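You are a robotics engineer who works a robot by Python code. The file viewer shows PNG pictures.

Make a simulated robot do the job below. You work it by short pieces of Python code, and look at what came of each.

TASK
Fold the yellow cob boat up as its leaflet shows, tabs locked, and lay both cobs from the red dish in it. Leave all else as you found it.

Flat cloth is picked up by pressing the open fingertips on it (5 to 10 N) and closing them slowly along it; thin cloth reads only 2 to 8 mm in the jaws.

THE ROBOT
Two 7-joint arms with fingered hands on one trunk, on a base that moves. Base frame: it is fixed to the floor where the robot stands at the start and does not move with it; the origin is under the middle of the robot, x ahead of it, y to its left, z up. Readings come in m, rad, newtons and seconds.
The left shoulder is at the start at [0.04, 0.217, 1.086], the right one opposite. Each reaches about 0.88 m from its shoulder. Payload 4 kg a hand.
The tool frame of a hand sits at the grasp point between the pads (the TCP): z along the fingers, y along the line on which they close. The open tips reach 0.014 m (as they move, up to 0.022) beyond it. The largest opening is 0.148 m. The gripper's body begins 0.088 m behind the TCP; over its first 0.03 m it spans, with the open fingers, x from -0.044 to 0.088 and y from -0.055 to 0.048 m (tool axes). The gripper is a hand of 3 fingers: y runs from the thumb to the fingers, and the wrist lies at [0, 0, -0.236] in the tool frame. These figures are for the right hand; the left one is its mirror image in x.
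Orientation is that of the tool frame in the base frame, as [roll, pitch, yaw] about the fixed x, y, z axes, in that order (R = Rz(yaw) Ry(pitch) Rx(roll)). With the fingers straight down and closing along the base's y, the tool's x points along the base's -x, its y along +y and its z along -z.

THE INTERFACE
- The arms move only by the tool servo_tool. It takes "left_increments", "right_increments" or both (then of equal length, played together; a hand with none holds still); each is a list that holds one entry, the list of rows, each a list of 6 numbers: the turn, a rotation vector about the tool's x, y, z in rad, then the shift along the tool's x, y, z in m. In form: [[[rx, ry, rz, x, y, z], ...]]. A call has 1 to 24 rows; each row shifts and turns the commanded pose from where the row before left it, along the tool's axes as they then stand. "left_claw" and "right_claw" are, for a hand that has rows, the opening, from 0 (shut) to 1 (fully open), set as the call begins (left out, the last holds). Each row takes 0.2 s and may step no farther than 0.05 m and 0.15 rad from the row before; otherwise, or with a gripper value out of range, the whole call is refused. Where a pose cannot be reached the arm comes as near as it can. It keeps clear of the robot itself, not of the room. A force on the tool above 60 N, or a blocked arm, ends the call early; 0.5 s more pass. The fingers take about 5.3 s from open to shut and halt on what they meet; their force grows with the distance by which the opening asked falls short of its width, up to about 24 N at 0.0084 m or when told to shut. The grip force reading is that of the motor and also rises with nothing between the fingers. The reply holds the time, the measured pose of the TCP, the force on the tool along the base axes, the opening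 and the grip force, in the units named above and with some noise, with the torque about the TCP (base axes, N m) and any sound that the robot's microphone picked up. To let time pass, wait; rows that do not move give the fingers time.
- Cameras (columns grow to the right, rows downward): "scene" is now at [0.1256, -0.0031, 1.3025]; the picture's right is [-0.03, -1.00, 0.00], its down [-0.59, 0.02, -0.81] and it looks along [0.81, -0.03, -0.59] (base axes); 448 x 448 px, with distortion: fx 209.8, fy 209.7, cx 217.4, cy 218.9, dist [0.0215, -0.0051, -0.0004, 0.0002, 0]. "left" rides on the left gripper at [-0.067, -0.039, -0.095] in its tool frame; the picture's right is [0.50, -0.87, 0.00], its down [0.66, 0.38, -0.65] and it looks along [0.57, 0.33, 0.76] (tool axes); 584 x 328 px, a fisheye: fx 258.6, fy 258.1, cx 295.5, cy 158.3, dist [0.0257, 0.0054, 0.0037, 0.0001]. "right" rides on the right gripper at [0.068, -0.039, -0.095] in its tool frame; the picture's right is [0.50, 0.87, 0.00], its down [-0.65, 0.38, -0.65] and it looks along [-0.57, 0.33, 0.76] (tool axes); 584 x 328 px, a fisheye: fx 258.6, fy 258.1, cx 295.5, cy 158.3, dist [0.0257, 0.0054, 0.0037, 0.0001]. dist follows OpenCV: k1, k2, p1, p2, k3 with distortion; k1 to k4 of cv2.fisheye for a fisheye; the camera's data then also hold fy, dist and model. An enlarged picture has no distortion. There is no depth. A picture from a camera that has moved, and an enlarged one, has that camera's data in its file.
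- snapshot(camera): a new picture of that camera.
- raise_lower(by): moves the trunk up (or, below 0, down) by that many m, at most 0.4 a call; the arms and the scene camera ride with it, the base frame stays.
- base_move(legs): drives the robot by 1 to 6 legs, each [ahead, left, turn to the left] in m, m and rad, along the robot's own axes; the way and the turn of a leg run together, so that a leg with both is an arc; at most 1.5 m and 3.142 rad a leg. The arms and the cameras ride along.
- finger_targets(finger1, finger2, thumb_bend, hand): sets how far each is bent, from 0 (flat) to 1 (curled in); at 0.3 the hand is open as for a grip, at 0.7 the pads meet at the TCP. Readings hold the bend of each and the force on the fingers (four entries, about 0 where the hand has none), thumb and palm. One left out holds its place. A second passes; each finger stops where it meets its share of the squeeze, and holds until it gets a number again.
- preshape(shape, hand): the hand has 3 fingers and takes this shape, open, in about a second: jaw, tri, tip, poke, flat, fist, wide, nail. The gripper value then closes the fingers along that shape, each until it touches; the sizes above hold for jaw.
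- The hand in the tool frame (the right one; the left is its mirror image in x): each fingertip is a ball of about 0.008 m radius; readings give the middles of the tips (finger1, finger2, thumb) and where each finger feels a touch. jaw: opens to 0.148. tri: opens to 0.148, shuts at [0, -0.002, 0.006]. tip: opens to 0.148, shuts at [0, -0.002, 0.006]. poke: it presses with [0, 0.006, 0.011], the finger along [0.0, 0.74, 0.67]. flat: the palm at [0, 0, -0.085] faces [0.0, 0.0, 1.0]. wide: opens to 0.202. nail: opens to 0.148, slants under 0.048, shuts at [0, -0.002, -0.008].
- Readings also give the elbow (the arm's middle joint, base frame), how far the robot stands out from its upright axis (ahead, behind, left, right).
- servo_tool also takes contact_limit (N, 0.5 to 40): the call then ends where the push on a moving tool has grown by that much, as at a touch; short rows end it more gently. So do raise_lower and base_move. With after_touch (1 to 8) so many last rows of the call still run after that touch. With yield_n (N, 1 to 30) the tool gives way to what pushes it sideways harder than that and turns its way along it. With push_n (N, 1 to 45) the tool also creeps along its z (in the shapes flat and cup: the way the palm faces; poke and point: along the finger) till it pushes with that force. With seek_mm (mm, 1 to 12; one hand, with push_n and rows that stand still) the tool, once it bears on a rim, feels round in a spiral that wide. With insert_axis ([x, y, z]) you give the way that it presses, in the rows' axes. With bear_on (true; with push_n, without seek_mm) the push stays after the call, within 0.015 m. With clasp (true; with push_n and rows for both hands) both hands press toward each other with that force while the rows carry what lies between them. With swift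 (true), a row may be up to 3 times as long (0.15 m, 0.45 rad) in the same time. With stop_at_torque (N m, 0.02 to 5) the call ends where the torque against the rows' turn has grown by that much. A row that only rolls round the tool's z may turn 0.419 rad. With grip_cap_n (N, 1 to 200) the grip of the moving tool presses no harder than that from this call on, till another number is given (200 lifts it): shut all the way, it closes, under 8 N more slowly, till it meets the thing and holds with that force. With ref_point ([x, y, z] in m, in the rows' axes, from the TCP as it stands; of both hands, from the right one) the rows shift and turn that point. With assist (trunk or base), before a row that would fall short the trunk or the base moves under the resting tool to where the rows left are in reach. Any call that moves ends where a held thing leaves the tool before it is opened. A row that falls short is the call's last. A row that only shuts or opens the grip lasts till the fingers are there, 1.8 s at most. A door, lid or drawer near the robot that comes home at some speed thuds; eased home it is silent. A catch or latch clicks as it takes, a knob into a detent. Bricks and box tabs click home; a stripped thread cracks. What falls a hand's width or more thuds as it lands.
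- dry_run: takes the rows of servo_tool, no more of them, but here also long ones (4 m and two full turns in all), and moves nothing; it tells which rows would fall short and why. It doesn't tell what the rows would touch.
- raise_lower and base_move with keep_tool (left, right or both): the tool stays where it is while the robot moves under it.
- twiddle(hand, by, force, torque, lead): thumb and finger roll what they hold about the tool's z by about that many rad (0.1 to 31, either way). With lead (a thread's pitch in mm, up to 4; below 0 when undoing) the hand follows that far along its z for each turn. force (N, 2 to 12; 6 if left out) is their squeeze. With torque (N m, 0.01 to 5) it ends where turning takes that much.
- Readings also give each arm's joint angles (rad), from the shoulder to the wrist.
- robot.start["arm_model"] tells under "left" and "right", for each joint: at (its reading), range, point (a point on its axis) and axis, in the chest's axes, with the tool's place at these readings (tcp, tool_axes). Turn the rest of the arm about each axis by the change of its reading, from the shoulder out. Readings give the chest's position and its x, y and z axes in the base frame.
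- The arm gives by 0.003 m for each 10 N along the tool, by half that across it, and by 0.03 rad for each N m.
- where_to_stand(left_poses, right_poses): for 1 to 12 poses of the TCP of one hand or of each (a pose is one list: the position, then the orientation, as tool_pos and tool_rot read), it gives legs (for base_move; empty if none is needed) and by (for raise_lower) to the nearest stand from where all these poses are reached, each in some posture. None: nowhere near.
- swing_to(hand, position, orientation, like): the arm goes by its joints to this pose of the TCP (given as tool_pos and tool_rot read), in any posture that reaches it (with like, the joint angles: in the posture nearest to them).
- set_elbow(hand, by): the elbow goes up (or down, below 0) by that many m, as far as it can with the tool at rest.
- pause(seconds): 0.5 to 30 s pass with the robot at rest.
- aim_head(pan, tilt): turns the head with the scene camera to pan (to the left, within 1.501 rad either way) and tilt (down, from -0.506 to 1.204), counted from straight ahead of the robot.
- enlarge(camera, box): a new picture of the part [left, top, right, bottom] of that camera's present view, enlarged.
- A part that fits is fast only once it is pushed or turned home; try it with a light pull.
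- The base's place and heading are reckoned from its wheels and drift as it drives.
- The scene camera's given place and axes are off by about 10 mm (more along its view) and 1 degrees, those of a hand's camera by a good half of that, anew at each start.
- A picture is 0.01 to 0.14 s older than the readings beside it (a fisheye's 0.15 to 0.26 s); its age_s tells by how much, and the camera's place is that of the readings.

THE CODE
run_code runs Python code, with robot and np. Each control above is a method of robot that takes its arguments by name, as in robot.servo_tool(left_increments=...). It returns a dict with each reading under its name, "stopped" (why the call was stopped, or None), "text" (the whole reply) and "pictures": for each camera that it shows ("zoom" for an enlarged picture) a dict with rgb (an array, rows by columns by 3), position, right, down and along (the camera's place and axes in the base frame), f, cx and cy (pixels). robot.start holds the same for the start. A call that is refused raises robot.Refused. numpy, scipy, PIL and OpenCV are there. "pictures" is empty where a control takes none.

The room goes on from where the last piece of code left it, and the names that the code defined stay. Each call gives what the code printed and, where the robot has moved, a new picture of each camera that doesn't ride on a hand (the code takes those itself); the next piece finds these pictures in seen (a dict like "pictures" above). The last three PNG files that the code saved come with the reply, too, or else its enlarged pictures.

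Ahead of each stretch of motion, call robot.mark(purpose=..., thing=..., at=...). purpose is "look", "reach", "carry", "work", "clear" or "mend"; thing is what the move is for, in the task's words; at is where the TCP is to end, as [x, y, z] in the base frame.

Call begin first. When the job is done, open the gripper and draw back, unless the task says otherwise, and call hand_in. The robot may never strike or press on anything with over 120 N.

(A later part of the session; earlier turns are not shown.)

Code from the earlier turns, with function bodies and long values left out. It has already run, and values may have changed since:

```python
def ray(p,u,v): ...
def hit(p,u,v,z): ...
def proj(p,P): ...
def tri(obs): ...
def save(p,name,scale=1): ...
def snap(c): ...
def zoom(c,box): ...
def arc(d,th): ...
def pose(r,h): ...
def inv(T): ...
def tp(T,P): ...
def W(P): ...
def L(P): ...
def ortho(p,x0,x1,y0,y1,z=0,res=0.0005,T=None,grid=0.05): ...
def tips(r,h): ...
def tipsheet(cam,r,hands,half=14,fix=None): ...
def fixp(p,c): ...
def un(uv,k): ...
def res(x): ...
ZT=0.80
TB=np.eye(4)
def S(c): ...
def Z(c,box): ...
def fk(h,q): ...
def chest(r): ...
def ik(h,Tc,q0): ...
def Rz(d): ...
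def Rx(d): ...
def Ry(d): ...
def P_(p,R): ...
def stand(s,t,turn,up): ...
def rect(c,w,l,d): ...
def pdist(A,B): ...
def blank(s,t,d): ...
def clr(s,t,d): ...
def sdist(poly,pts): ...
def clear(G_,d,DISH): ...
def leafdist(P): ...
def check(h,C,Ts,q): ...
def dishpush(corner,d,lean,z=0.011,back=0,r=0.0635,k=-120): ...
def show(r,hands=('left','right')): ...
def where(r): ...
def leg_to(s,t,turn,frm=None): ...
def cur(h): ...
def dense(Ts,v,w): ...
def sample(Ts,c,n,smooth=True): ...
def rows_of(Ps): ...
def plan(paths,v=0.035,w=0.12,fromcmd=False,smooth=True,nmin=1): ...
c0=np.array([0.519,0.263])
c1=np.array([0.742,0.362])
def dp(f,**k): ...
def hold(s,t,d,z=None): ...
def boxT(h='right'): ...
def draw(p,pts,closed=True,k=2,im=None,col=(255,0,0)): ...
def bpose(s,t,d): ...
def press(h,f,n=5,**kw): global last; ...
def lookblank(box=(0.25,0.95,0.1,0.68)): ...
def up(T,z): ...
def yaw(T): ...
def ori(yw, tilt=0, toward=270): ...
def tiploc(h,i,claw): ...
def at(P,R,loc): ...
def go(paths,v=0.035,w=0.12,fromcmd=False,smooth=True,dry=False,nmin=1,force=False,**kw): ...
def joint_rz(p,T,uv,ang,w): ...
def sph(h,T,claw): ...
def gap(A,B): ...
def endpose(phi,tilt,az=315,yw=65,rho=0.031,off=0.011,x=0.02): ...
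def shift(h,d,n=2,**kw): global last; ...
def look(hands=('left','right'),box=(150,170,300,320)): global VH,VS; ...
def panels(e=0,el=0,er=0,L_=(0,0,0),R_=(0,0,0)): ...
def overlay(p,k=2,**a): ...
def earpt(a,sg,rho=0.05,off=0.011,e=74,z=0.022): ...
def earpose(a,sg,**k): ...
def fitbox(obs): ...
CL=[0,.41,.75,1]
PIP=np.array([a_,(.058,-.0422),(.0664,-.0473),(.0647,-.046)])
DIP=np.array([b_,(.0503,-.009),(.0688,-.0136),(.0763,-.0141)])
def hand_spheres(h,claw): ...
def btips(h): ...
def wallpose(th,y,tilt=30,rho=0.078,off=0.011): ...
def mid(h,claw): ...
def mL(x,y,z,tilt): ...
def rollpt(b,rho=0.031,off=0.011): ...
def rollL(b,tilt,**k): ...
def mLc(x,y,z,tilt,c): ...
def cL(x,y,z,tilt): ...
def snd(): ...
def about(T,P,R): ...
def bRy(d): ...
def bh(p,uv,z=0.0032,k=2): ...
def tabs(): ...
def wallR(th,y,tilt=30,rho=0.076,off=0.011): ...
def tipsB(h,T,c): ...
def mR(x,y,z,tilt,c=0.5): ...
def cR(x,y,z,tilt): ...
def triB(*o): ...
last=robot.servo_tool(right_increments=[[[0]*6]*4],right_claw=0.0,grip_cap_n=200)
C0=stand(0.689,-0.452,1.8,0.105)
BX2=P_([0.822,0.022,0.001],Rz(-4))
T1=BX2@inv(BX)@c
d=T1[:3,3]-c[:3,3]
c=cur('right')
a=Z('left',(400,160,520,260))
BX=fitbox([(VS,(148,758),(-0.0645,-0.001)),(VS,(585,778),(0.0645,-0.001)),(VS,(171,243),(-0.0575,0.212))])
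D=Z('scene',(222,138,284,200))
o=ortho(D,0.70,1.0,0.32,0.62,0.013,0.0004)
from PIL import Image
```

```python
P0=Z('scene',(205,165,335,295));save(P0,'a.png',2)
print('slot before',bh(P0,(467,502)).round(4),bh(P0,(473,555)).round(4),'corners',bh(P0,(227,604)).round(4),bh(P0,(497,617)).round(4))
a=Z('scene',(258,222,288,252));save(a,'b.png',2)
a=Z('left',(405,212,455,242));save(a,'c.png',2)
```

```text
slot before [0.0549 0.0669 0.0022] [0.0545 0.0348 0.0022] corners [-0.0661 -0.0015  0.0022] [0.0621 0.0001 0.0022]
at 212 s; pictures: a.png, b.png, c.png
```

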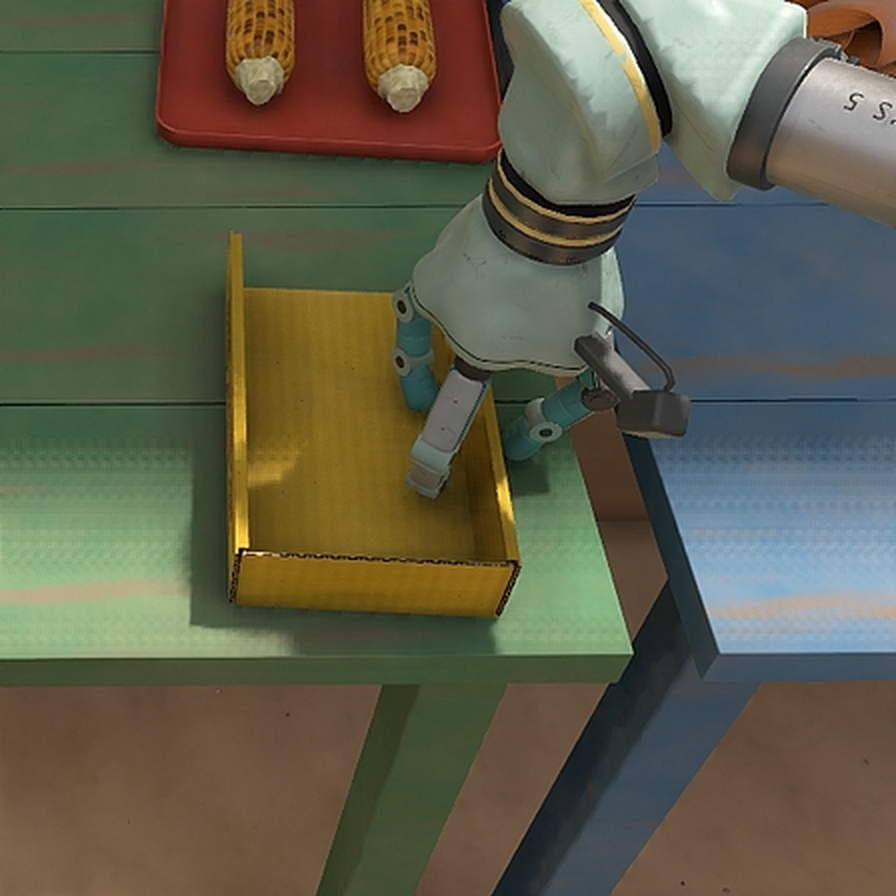

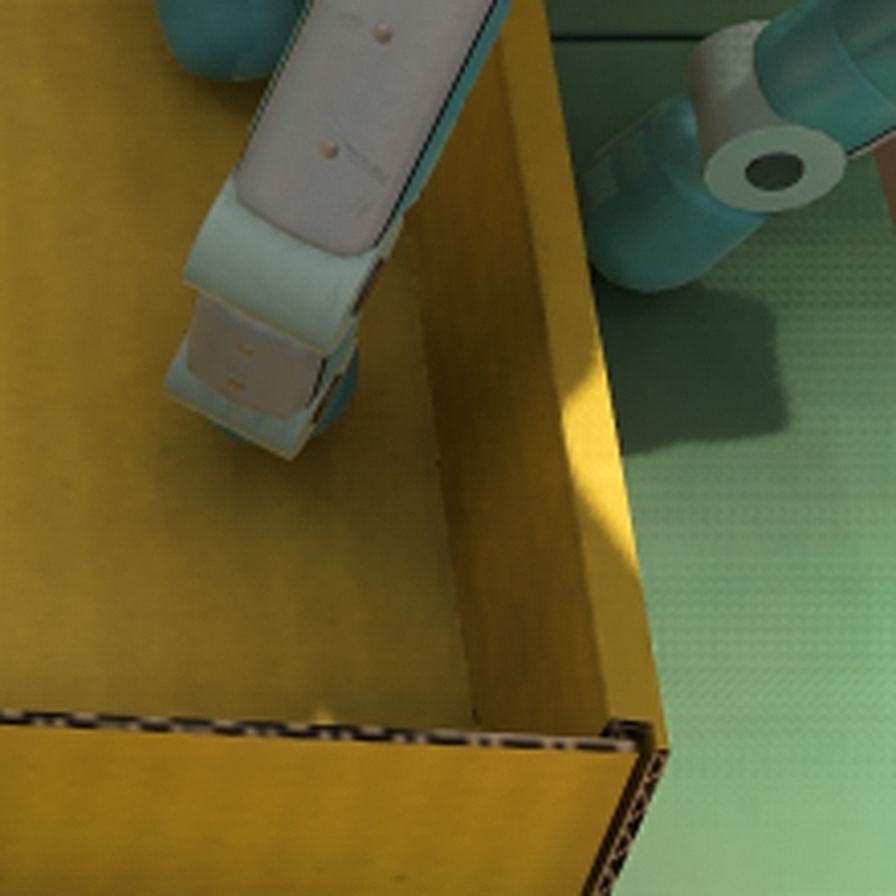

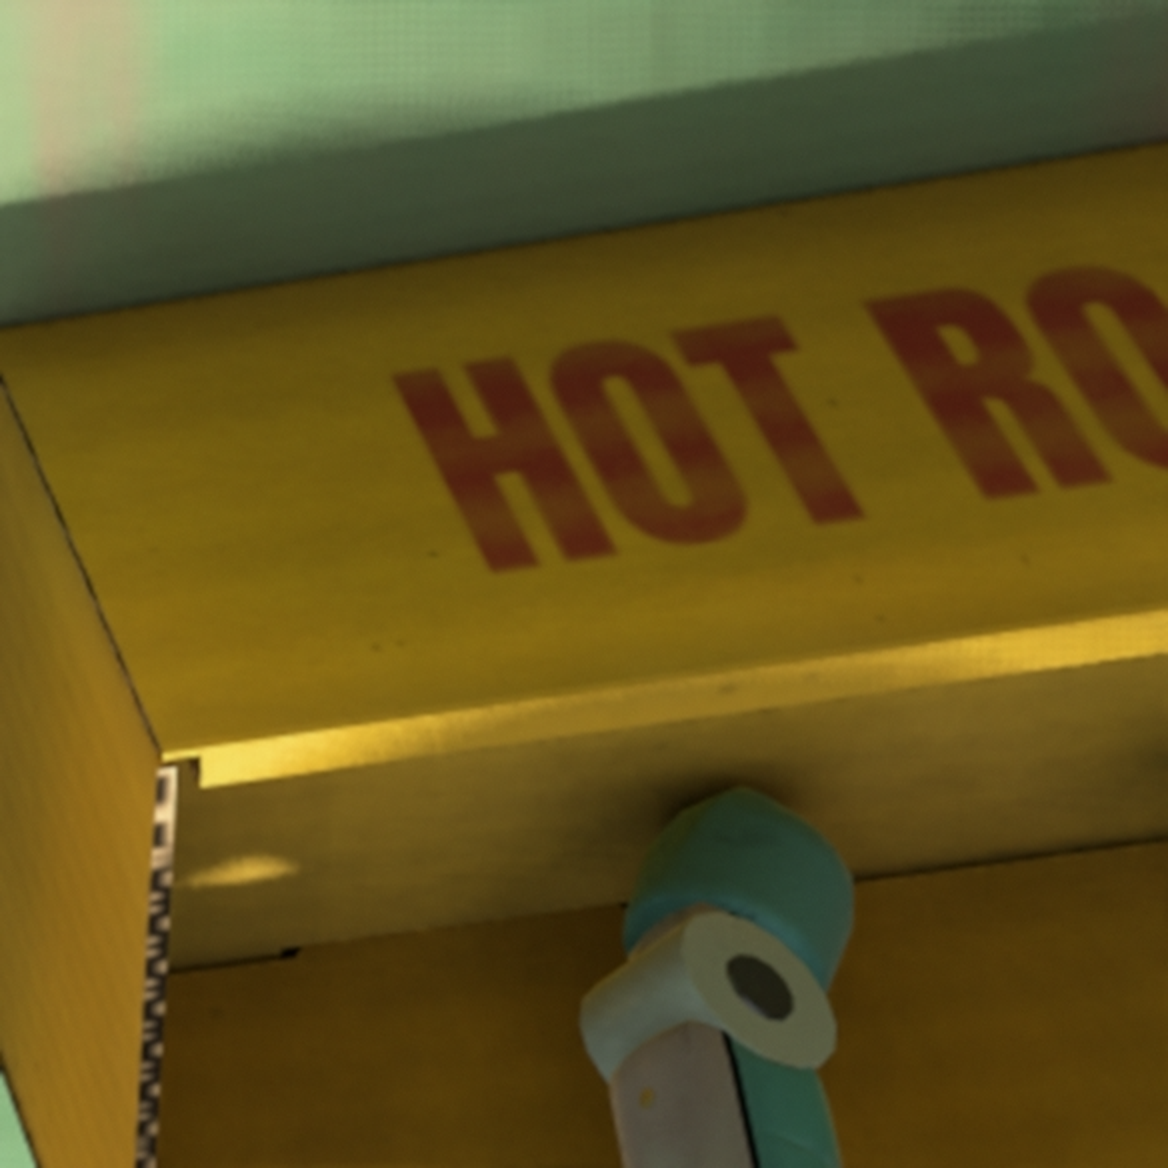

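```python
c=cur('right')
Tup=P_([c[0,3]+0.02,c[1,3]+0.01,0.115],ori(-20))
go({'right':[P_(c[:3,3]+[0,0,0.05],c[:3,:3]),Tup]},v=0.025,claw={'right':0.77})
leg=leg_to(0.61,-0.29,22);print(leg)
C1=stand(0.61,-0.29,22,0.105)
for h in ('left','right'):
    T=C1@inv(C0)@cur(h);check(h,C1,[T],last[h+'_joint angles'])
look(['right'],box=(205,140,335,270))
```

```text
t 213.4 stopped: None
  extra {"right joints allow a turn about the tool's z of": [1.222, -5.236]}
  right tcp [0.9042 0.1272 0.114 ] F [-0.3 -1.   0. ] w 0.1126 ff [0.0, 0.0, 0.1, 0.1, 0.1, 0.0] q [ 1.46  0.63 -1.49  1.4  -2.27  1.9   2.1 ] elb [ 1.08 -0.09  0.36]
    tips [[0.8552, 0.0849, 0.1085], [0.8933, 0.1905, 0.1076], [0.9653, 0.105, 0.1083]]
    err [ 0.001  -0.0004 -0.001 ] [-0.0026  0.003   0.0028]
[np.float64(0.1757759847664115), np.float64(0.04387705884039849), np.float64(0.3524198649727862)]
[ 0.238 -0.007  0.169] err 0.0000 [ 1.34  0.89 -1.22  2.17 -2.42  2.27  0.57] reach 0.362 elb [ 0.05 -0.2   0.34] leaf: fore 0.308 up 0.447 hand 0.178
[0.612 0.328 0.114] err 0.0000 [ 1.44  0.62 -1.49  1.4  -2.27  1.9   2.11] reach 0.534 elb [0.85 0.19 0.36] leaf: fore 0.208 up 0.431 hand 0.186
at 213 s; pictures: scene, a.png, b.png
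```

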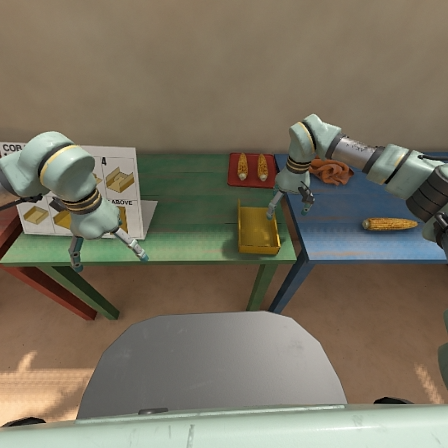

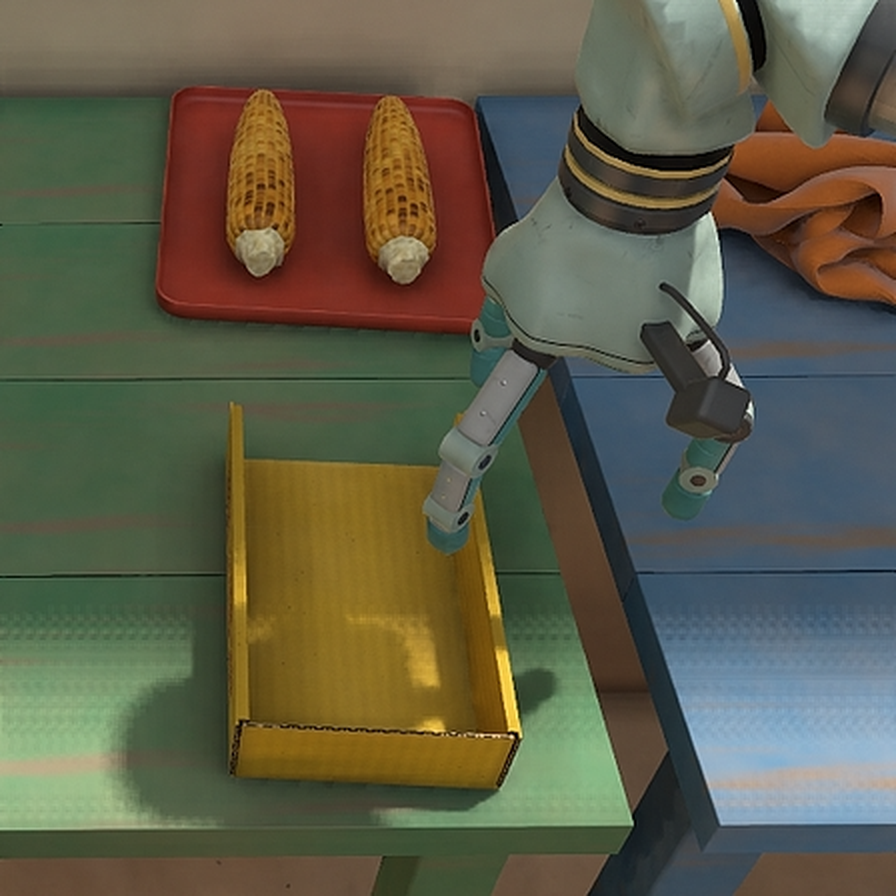

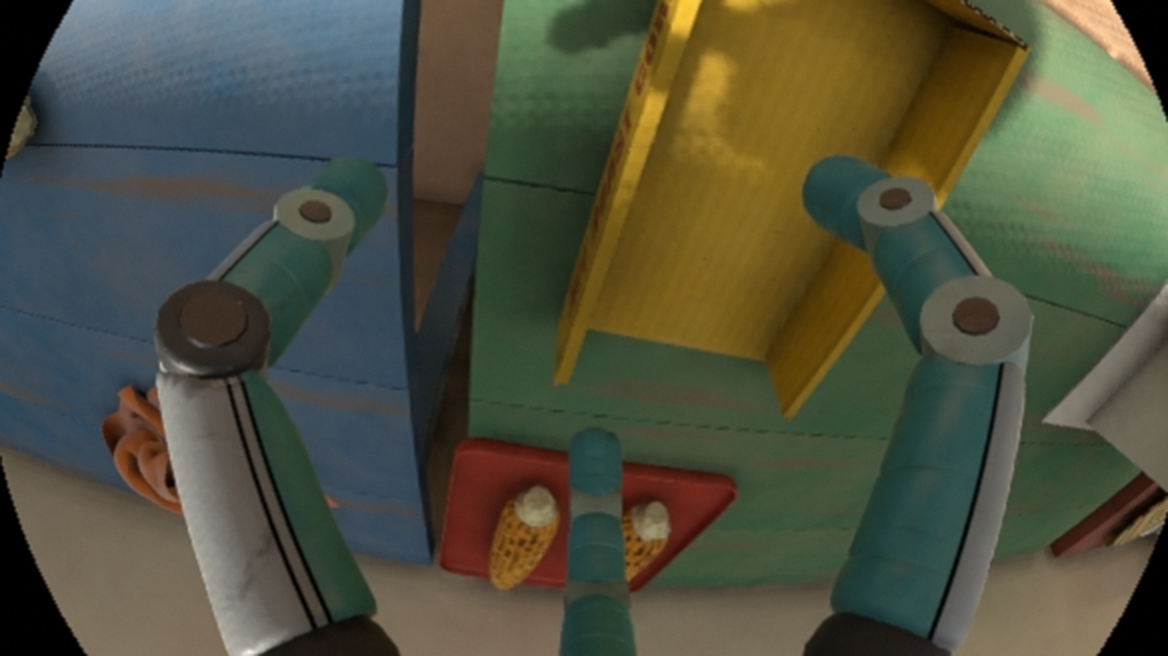

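```python
REF=Z('scene',(130,130,310,310));REFD=VS
a=Z('right',(370,0,530,200));save(a,'c.png',2)
robot.mark(purpose='reach',thing='red dish',at=W([0.612,0.328,0.114]).tolist())
last=robot.base_move(legs=[[float(x) for x in leg]]);show(last,['left','right']);print(where(last))
look(['right'],box=(200,130,420,350))
```

```text
t 215.9 stopped: None
  left tcp [ 0.235  -0.0092  0.1697] F [-0.5 -0.1  0.3] w 0.147 ff [0.0, 0.1, 0.0, 0.1, 0.1, 0.1] q [ 1.35  0.88 -1.22  2.18 -2.42  2.28  0.58] elb [ 0.05 -0.21  0.35]
    tips [[0.1948, -0.0803, 0.165], [0.3167, -0.0086, 0.1616], [0.1937, 0.0613, 0.164]]
  right tcp [0.6081 0.3283 0.1134] F [ 0.4 -0.4 -0.2] w 0.1126 ff [0.0, 0.0, 0.0, 0.0, 0.0, 0.0] q [ 1.46  0.63 -1.49  1.4  -2.28  1.9   2.11] elb [0.85 0.18 0.36]
    tips [[0.577, 0.2716, 0.1076], [0.5757, 0.3838, 0.107], [0.6731, 0.329, 0.1081]]
(np.float64(0.604238772662562), np.float64(-0.2953540279359554), np.float64(22.090535068120136))
at 216 s; pictures: scene, c.png, a.png, b.png
```

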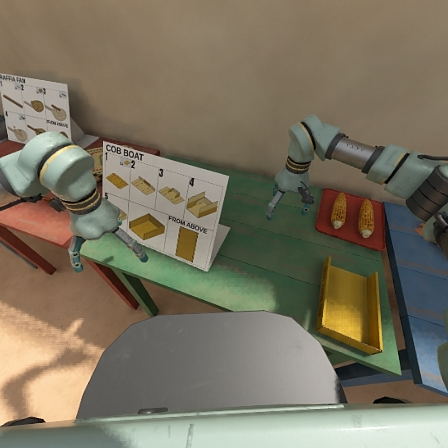

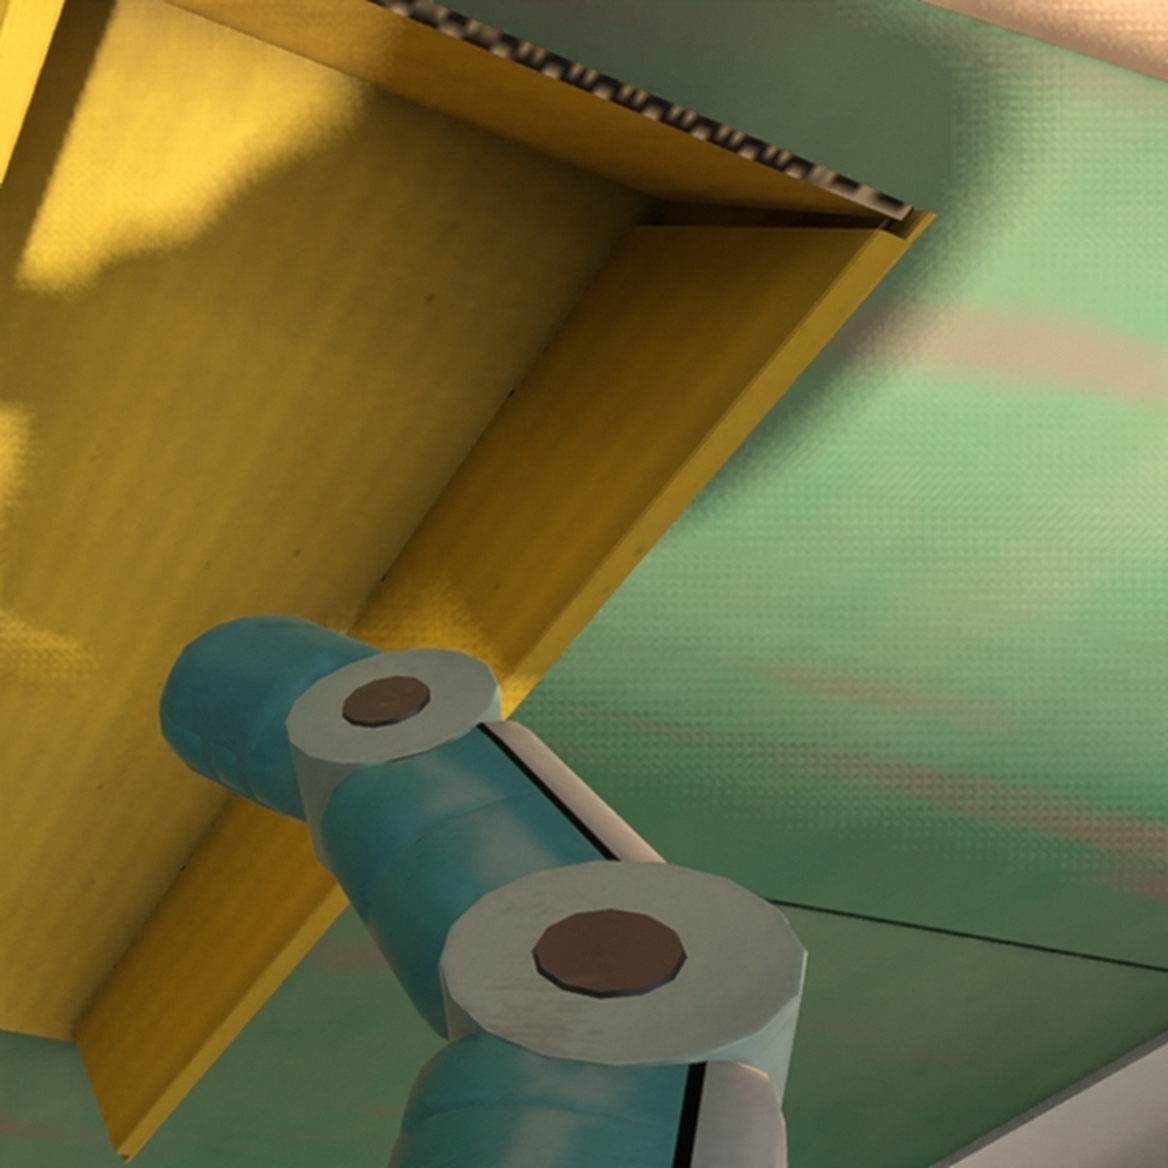

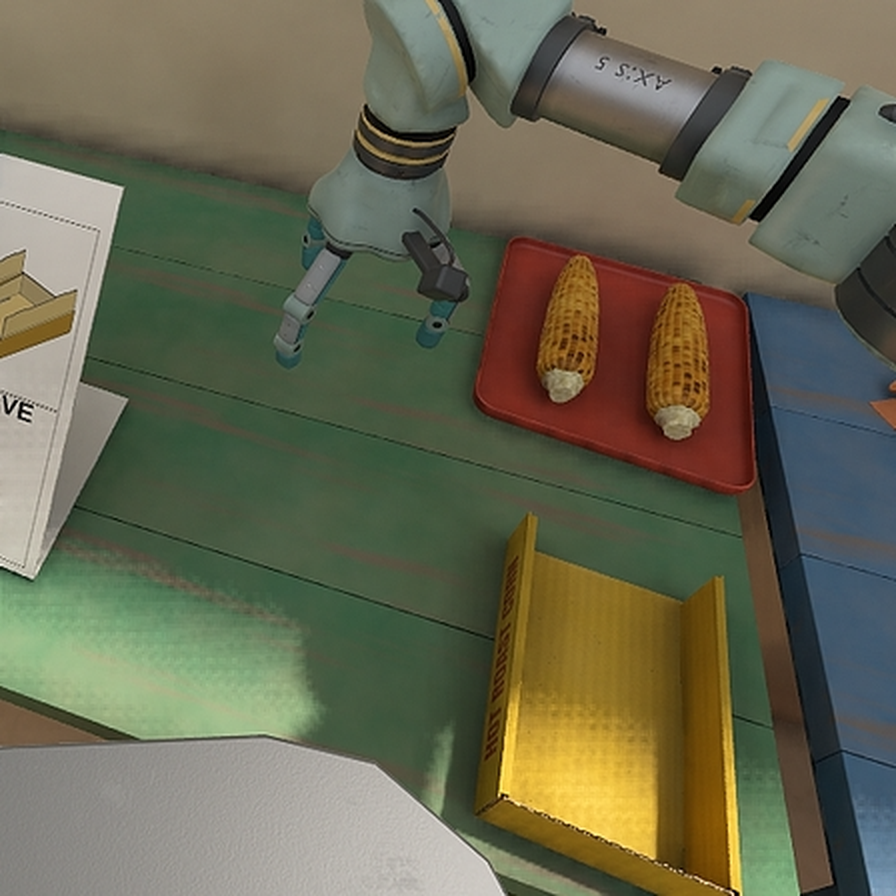

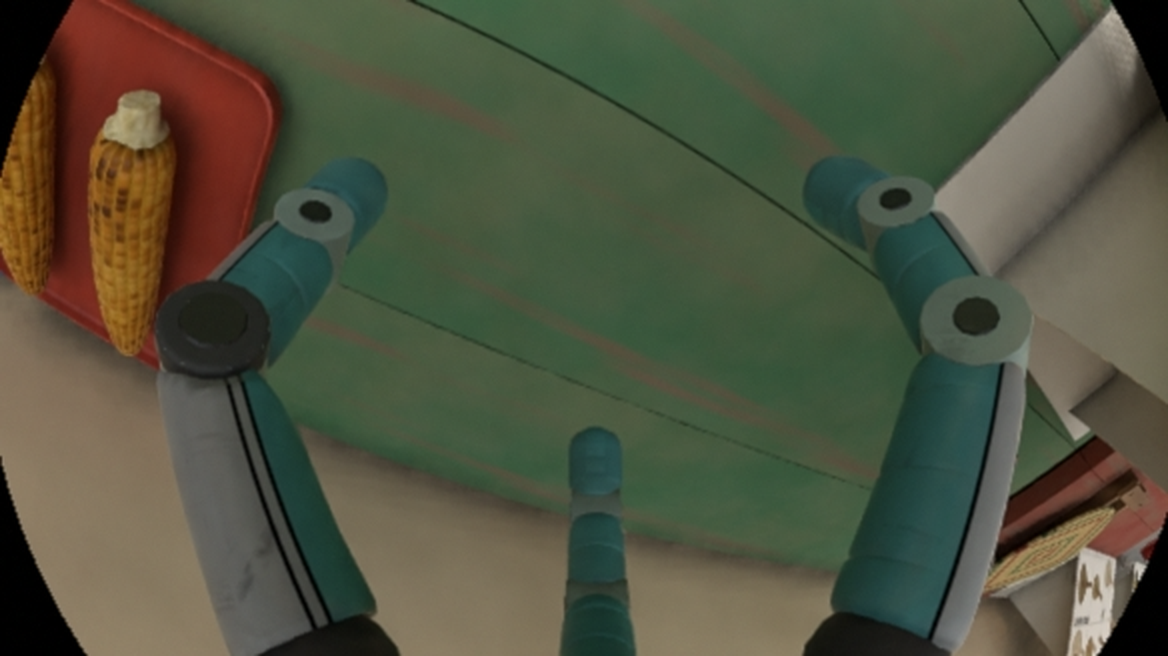

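```python
D=Z('scene',(305,175,395,265));save(D,'a.png',2)
o1=ortho(D,0.70,1.0,0.32,0.62,0.013,0.0005);o2=ortho(VH['right'],0.70,1.0,0.32,0.62,0.013,0.0005)
Image.fromarray(np.hstack([o1,o2])).save('b.png')
print('leaflet foot',L(hit(VS,*un((32,579),2),ZT)).round(4),L(hit(VS,*un((128,399),2),ZT)).round(4))
pics={k:v for k,v in globals().items() if isinstance(v,dict) and 'rgb' in v}
for k,v in pics.items(): print(k,L(v['position']).round(2),v['rgb'].shape,round(v['f']))
print(c0,c1)
```

```text
leaflet foot [0.4346 0.083  0.    ] [0.4514 0.274  0.    ]
p [ 0.68 -0.34  0.6 ] (448, 448, 3) 210
s0 [-0.95 -0.38  0.5 ] (448, 448, 3) 210
z0a [-0.95 -0.38  0.5 ] (448, 448, 3) 556
z0b [-0.95 -0.38  0.5 ] (448, 448, 3) 1255
z0c [-0.95 -0.38  0.5 ] (448, 448, 3) 724
l [-0.7   0.06  0.3 ] (328, 584, 3) 259
r_ [-0.64 -0.43  0.3 ] (328, 584, 3) 259
a [0.92 0.05 0.21] (584, 584, 3) 486
s1 [ 0.55 -0.38  0.5 ] (448, 448, 3) 210
z1a [ 0.55 -0.38  0.5 ] (448, 448, 3) 589
z1b [ 0.55 -0.38  0.5 ] (448, 448, 3) 724
r1 [ 0.78 -0.17  0.3 ] (328, 584, 3) 259
zf1 [ 0.55 -0.38  0.5 ] (448, 448, 3) 857
zf2 [ 0.78 -0.17  0.3 ] (584, 584, 3) 656
zb [ 0.68 -0.34  0.6 ] (448, 448, 3) 1882
b [0.62 0.14 0.1 ] (584, 584, 3) 1065
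l1 [0.36 0.09 0.3 ] (328, 584, 3) 259
zt [ 0.55 -0.39  0.52] (448, 448, 3) 472
zr [ 0.79 -0.17  0.3 ] (584, 584, 3) 618
lf [0.35 0.08 0.29] (328, 584, 3) 259
D [ 0.56 -0.19  0.6 ] (448, 448, 3) 1048
s2 [ 0.37 -0.19  0.74] (448, 448, 3) 210
r2 [0.25 0.12 0.54] (328, 584, 3) 259
l2 [-0.21 -0.06  0.53] (328, 584, 3) 259
z2 [ 0.37 -0.19  0.74] (448, 448, 3) 452
r3 [0.6  0.32 0.16] (328, 584, 3) 259
r4 [0.64 0.34 0.1 ] (328, 584, 3) 259
r5 [0.82 0.43 0.11] (328, 584, 3) 259
r6 [0.34 0.44 0.21] (328, 584, 3) 259
r7 [0.1  0.36 0.15] (328, 584, 3) 259
r8 [0.33 0.34 0.11] (328, 584, 3) 259
r9 [0.66 0.19 0.11] (328, 584, 3) 259
s3 [ 0.68 -0.34  0.6 ] (448, 448, 3) 628
VS [ 0.56 -0.19  0.6 ] (448, 448, 3) 429
pA [ 0.84 -0.01  0.12] (328, 584, 3) 259
VS0 [ 0.68 -0.34  0.6 ] (448, 448, 3) 628
za [ 0.83 -0.03  0.13] (584, 584, 3) 795
zc [0.61 0.12 0.1 ] (584, 584, 3) 932
zd [ 0.68 -0.34  0.6 ] (448, 448, 3) 3285
ze [ 0.83 -0.03  0.13] (584, 584, 3) 1369
P0 [ 0.68 -0.34  0.6 ] (448, 448, 3) 724
REF [ 0.68 -0.34  0.6 ] (448, 448, 3) 524
REFD [ 0.68 -0.34  0.6 ] (448, 448, 3) 724
[0.519 0.263] [0.742 0.362]
at 216 s; pictures: a.png, b.png
```

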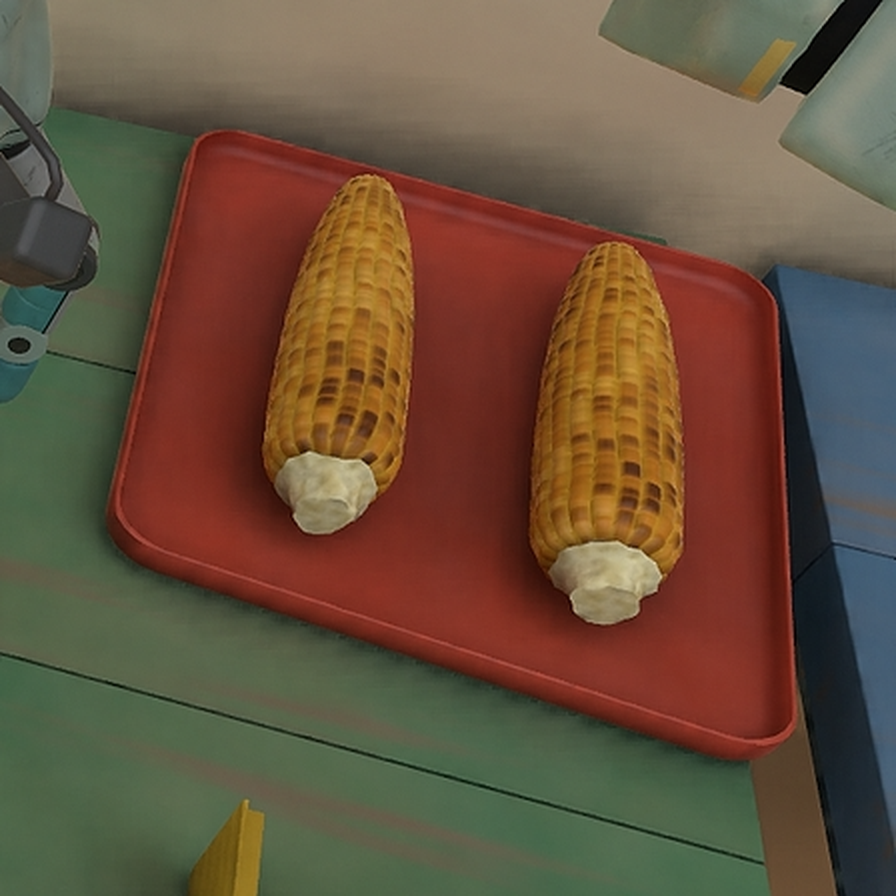

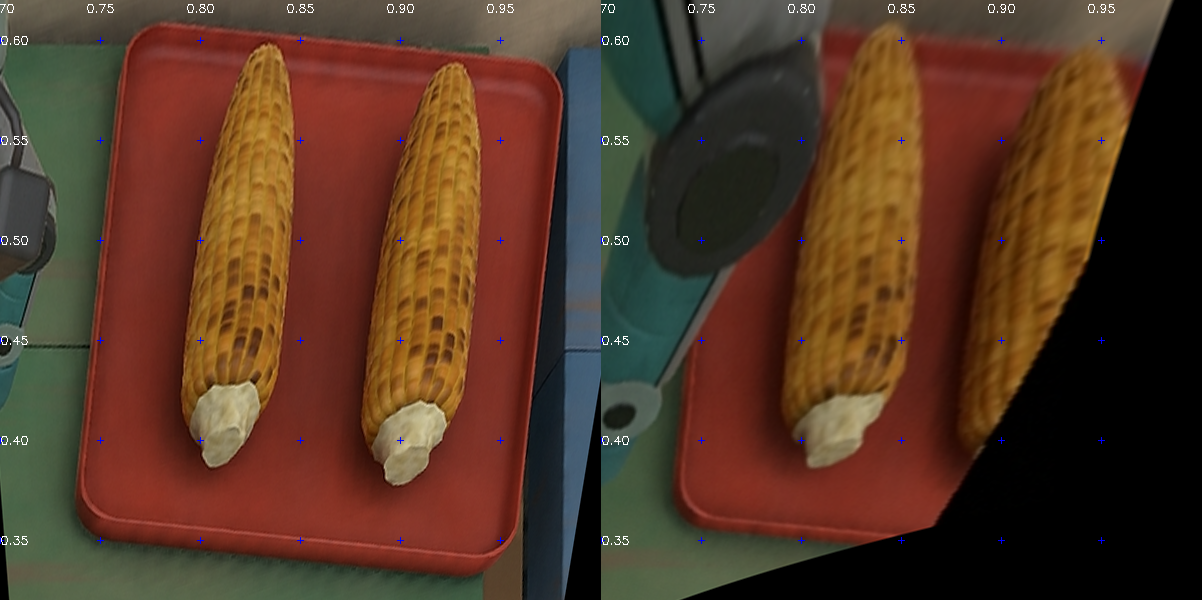

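```python
os_=[ortho(globals()[k],0.40,0.85,0.05,0.55,0.013,0.0008) for k in ('s1','z1a','zt','z2')]
Image.fromarray(np.vstack([np.hstack(os_[:2]),np.hstack(os_[2:])])).save('a.png')
```

```text
at 216 s; pictures: a.png
```

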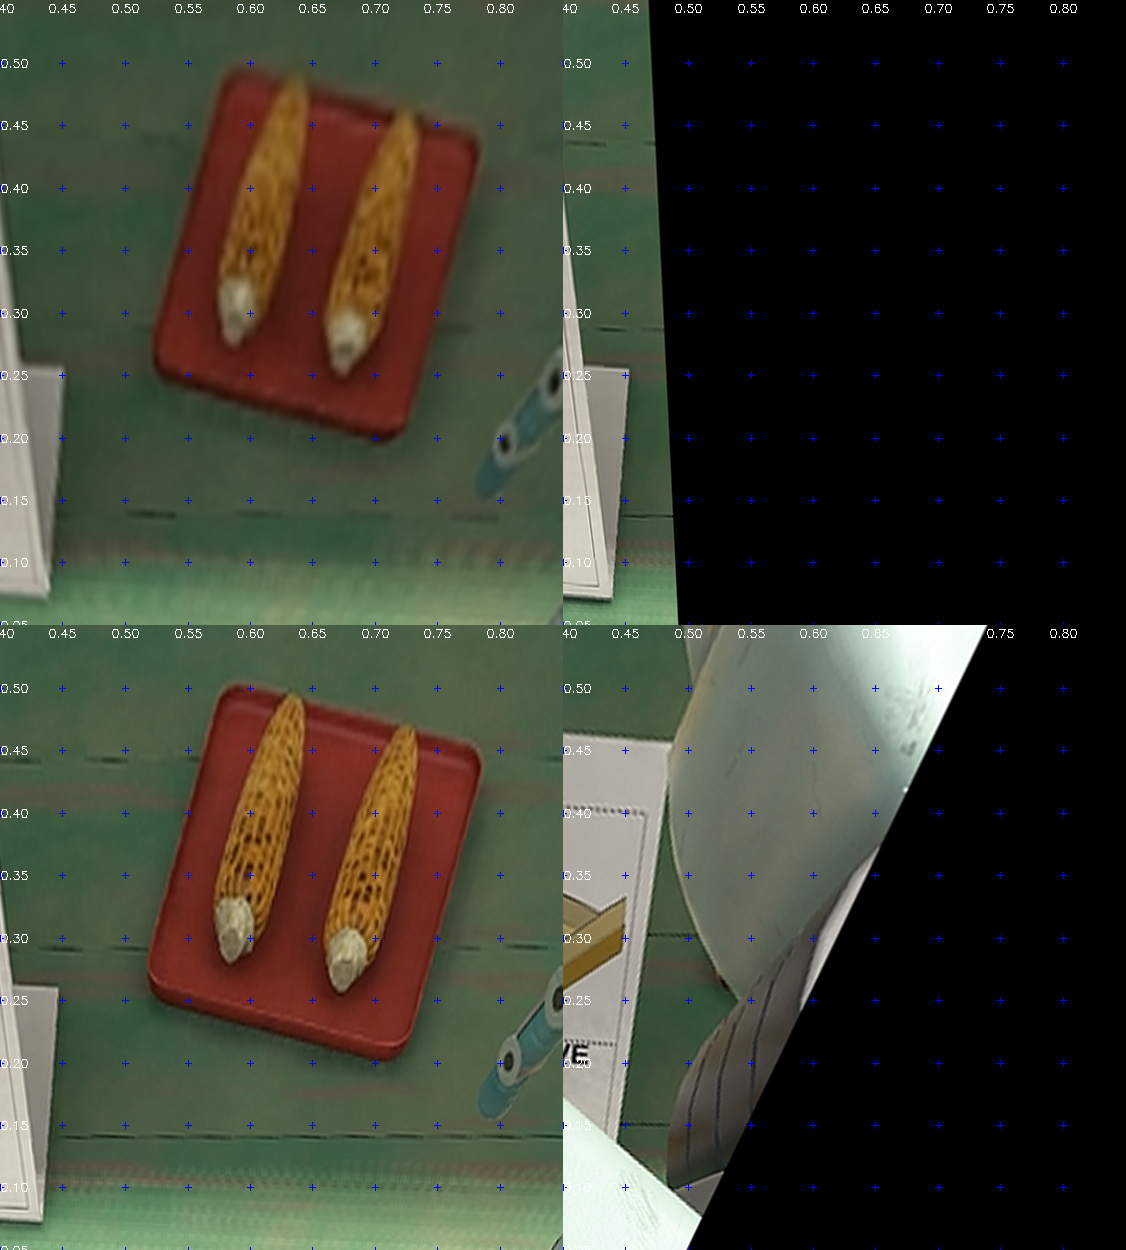

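```python
DI=P_([0.7375,0.364,0],Rz(-5.7))
def triD(*o):
    X,e=tri([(p,*un(uv,2)) for p,uv in o]);return tp(inv(DI),L(X)).round(4),np.round(e,1).tolist()
print('tip',triD((D,(372,182)),(VH['right'],(128,352))));print('stem',triD((D,(326,514)),(VH['right'],(140,97))))
def dh(p,uv,z): return tp(inv(DI),L(hit(p,*un(uv,2),ZT+z))).round(4)
for uv in [(264,440),(405,460),(284,330),(414,355),(311,245),(412,262),(530,520),(685,540),(538,400),(681,420),(556,310),(668,330),(612,248),(605,604)]: print(uv,dh(D,uv,0.027))
B=Z('scene',(295,245,410,360));save(B,'a.png',2)
def hookT(cx,cy,d,z=0.0115,claw=0.72,f0=(0.017,0.021)):
    return P_([cx,cy,0],Rz(d))@at([*f0,z],ori(0),tiploc('right',0,claw))
wp=[(0.66,0.350,-8),(0.59,0.325,-11),(0.545,0.295,-12.5),(0.513,0.264,-13.8)]
Cn=inv(TB)@chest(last)
check('right',Cn,[hookT(0.7375,0.364,-5.7,0.07),hookT(0.7375,0.364,-5.7)]+[hookT(*w) for w in wp],last['right_joint angles'])
```

```text
tip (array([0.0678, 0.222 , 0.0254]), [[-0.5, -1.4], [-0.1, -0.9]])
stem (array([0.0667, 0.0279, 0.0245]), [[-1.0, 1.0], [-0.8, 0.6]])
(264, 440) [0.043  0.0533 0.027 ]
(405, 460) [0.0899 0.0651 0.027 ]
(284, 330) [0.044  0.1148 0.027 ]
(414, 355) [0.0895 0.1221 0.027 ]
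(311, 245) [0.0489 0.1684 0.027 ]
(412, 262) [0.0855 0.1753 0.027 ]
(530, 520) [0.1315 0.0544 0.027 ]
(685, 540) [0.1806 0.0679 0.027 ]
(538, 400) [0.1323 0.1174 0.027 ]
(681, 420) [0.18   0.1292 0.027 ]
(556, 310) [0.1372 0.1709 0.027 ]
(668, 330) [0.176  0.1777 0.027 ]
(612, 248) [0.1563 0.2177 0.027 ]
(605, 604) [0.1557 0.0256 0.027 ]
[0.792 0.433 0.076] err 0.0002 [ 1.4   0.74 -1.49  0.83 -2.19  1.76  1.6 ] reach 0.614 elb [0.89 0.17 0.34] leaf: fore 0.396 up 0.466 hand 0.393
[0.792 0.433 0.018] err 0.0000 [ 1.29  0.68 -1.45  0.71 -2.16  1.64  1.59] reach 0.625 elb [0.87 0.17 0.31] leaf: fore 0.388 up 0.445 hand 0.393
[0.717 0.417 0.017] err 0.0001 [ 1.29  0.61 -1.45  0.83 -2.21  1.66  1.81] reach 0.613 elb [0.85 0.18 0.31] leaf: fore 0.320 up 0.419 hand 0.320
[0.651 0.389 0.018] err 0.0001 [ 1.29  0.55 -1.45  0.97 -2.27  1.69  2.05] reach 0.598 elb [0.83 0.18 0.3 ] leaf: fore 0.248 up 0.398 hand 0.248
[0.608 0.357 0.018] err 0.0000 [ 1.28  0.52 -1.45  1.11 -2.31  1.72  2.23] reach 0.581 elb [0.82 0.18 0.3 ] leaf: fore 0.195 up 0.387 hand 0.195
[0.577 0.325 0.018] err 0.0000 [ 1.26  0.51 -1.45  1.23 -2.36  1.75  2.38] reach 0.562 elb [0.81 0.18 0.29] leaf: fore 0.152 up 0.381 hand 0.152
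at 216 s; pictures: a.png
```

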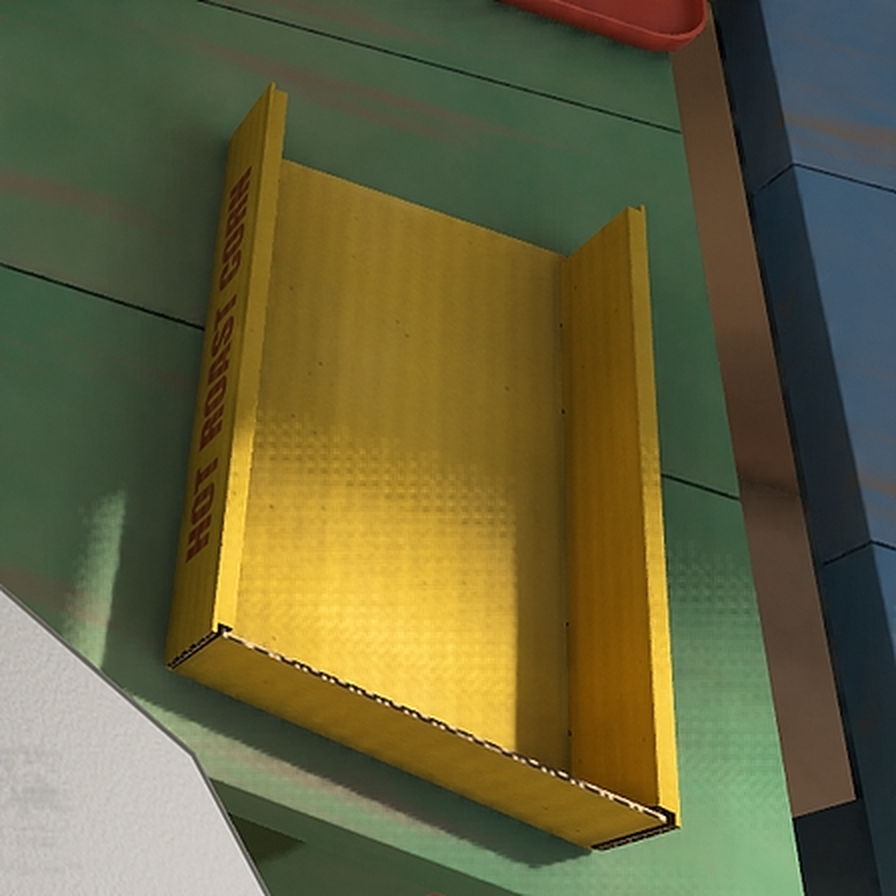

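```python
BX=fitbox([(B,(166,665),(-0.0645,-0.001)),(B,(597,851),(0.0645,-0.001)),(B,(229,141),(-0.0645,0.212))])
H0=hookT(0.7375,0.364,-5.7,0.022,f0=(0.0165,0.021))
robot.mark(purpose='reach',thing='red dish',at=W(hookT(0.7375,0.364,-5.7)[:3,3]).tolist())
go({'right':[P_([0.772,0.422,0.088],ori(-5)),hookT(0.7375,0.364,-5.7,0.062,f0=(0.0165,0.021)),H0]},v=0.028,claw={'right':0.72})
print(tp(inv(DI),L(tips(last,'right'))).round(4))
look(['right'],box=(295,165,395,265))
```

```text
box [0.8224 0.0207] -4.077419612588902 0.0008920414623139195
t 218.5 stopped: None
  extra {"right joints allow a turn about the tool's z of": [1.396, -4.712]}
  right tcp [0.7914 0.4332 0.03  ] F [-1.1 -0.2  0.5] w 0.1049 ff [0.0, 0.0, 0.1, 0.0, 0.1, 0.0] q [ 1.32  0.73 -1.47  0.8  -2.15  1.66  1.63] elb [0.89 0.17 0.32]
    tips [[0.7564, 0.3839, 0.0239], [0.7665, 0.4886, 0.0241], [0.8521, 0.4271, 0.0247]]
    err [-0.0003  0.0001  0.002 ] [-0.0036 -0.001   0.0024]
[[0.0169 0.0216 0.0239]
 [0.0165 0.1268 0.0241]
 [0.1078 0.0741 0.0247]]
at 219 s; pictures: scene, a.png, b.png
```

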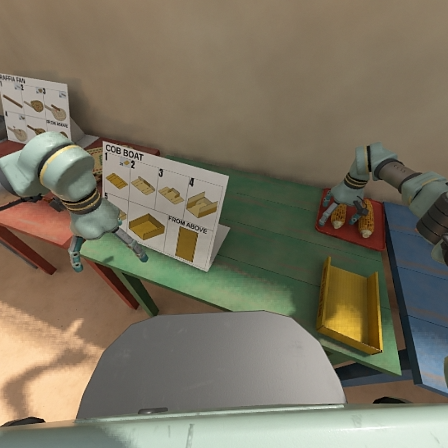

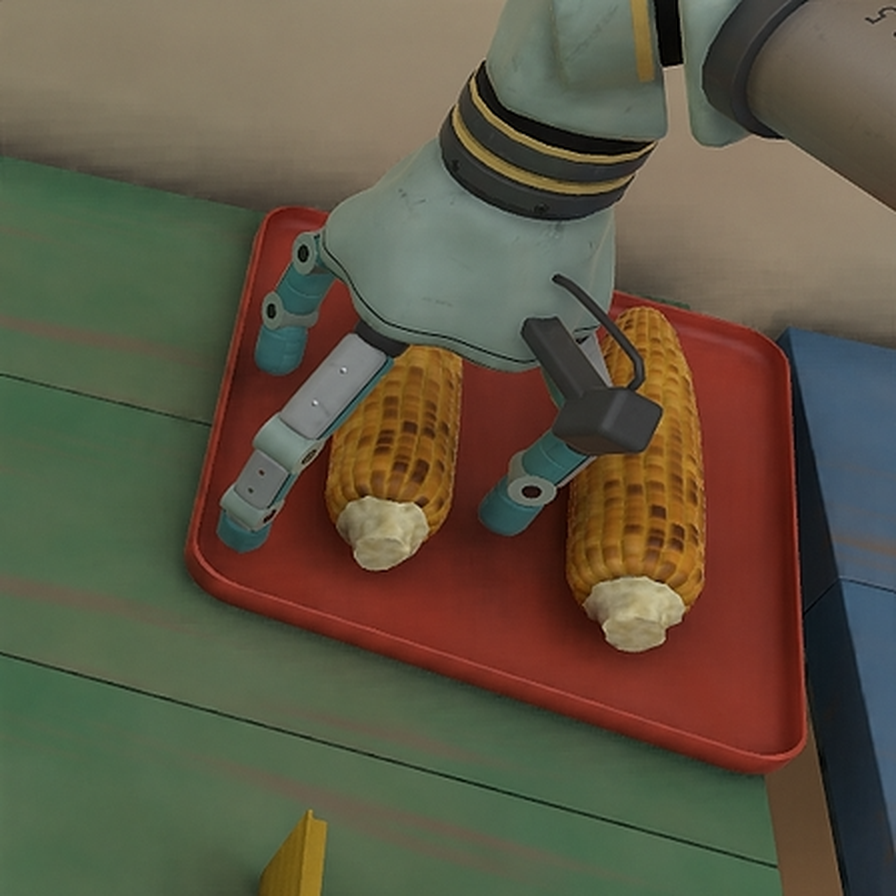

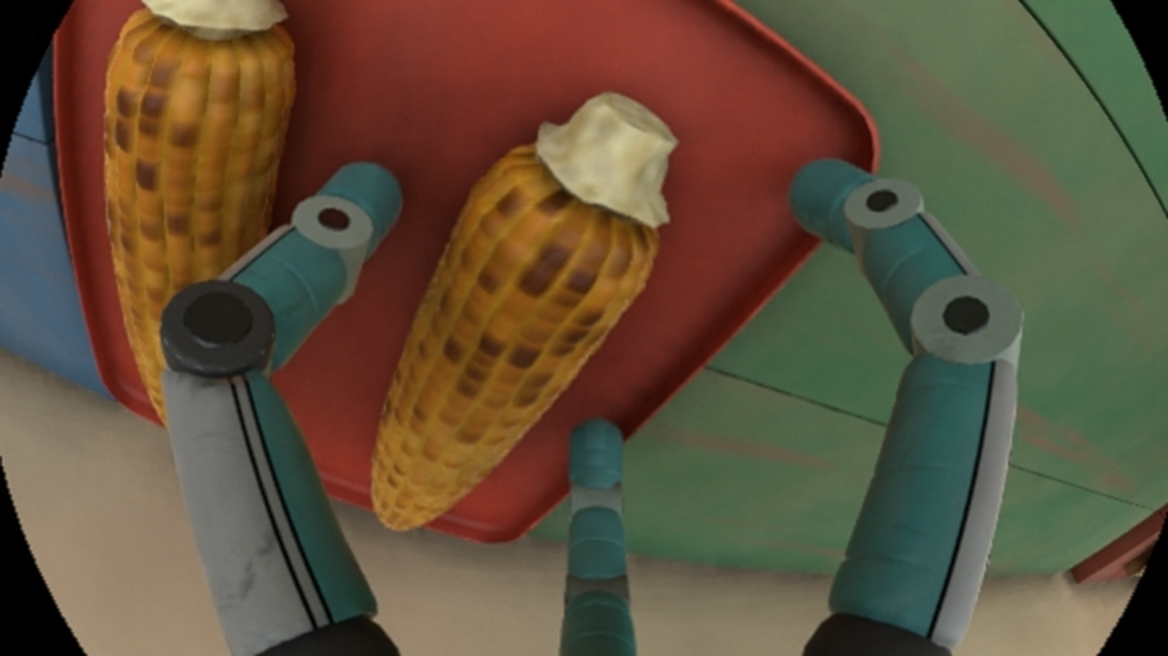

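```python
go({'right':[hookT(0.7375,0.364,-5.7,0.013,f0=(0.0135,0.017)),hookT(0.7375,0.364,-5.7,0.006,f0=(0.0135,0.017))]},v=0.003,fromcmd=True,smooth=False,contact_limit=3.0)
print(tp(inv(DI),L(tips(last,'right'))).round(4))
```

```text
t 220.2 stopped: stopped in row 6 (right hand): the force on the tool changed by as much as was asked; the commanded pose now lies on the row's line, as far along as the tool got
  extra {"right joints allow a turn about the tool's z of": [1.396, -4.712], 'stopped in row 6 (right hand)': "the force on the tool changed by as much as was asked; the commanded pose now lies on the row's line, as far along as the tool got"}
  right tcp [0.788  0.4305 0.0186] F [0.7 0.8 0.3] w 0.1075 ff [0.0, 0.1, 0.1, 0.1, 0.0, 0.0] q [ 1.3   0.72 -1.47  0.8  -2.15  1.64  1.65] elb [0.89 0.17 0.32]
    tips [[0.753, 0.3812, 0.0125], [0.7626, 0.486, 0.0126], [0.8487, 0.4244, 0.0133]]
    err [-0.0003  0.0012  0.0066] [-0.0036 -0.001   0.0024]
[[0.0137 0.0187 0.0125]
 [0.0129 0.1239 0.0126]
 [0.1047 0.0712 0.0133]]
at 220 s; pictures: scene
```

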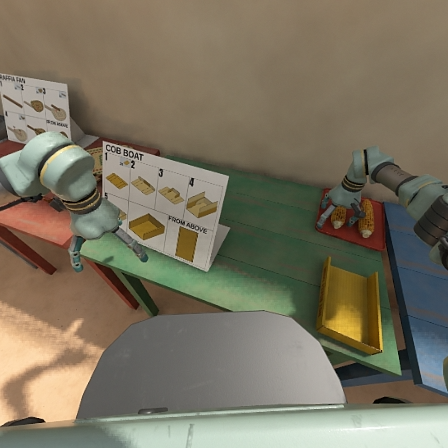

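```python
f0=(0.0125,0.017)
pull=[hookT(*w,z=0.0125,f0=f0) for w in wp]
robot.mark(purpose='work',thing='red dish',at=W(pull[-1][:3,3]).tolist())
go({'right':pull[:2]},v=0.013,push_n=4)
look(['right'],box=(255,165,385,295))
o1=ortho(VS,0.50,0.95,0.15,0.60,0.013,0.0005);Image.fromarray(o1).save('c.png')
```

```text
t 223.2 stopped: None
  extra {'right_touch': [[0.0551, 0.0369, 0.0075], [-0.0559, 0.0325, 0.0157], None], "right joints allow a turn about the tool's z of": [1.222, -5.061]}
  right tcp [0.6462 0.3853 0.0184] F [1.5 1.4 2.5] w 0.1074 ff [3.9, 0.6, 0.0, 0.0, 0.1, 0.1] q [ 1.3   0.57 -1.48  1.03 -2.26  1.69  2.1 ] elb [0.83 0.18 0.31]
    tips [[0.6054, 0.3378, 0.0124], [0.6262, 0.4441, 0.0129], [0.7061, 0.3738, 0.0134]]
    err [ 0.0005 -0.0002 -0.0001] [ 0.0016 -0.004   0.0009]
at 223 s; pictures: scene, a.png, b.png, c.png
```

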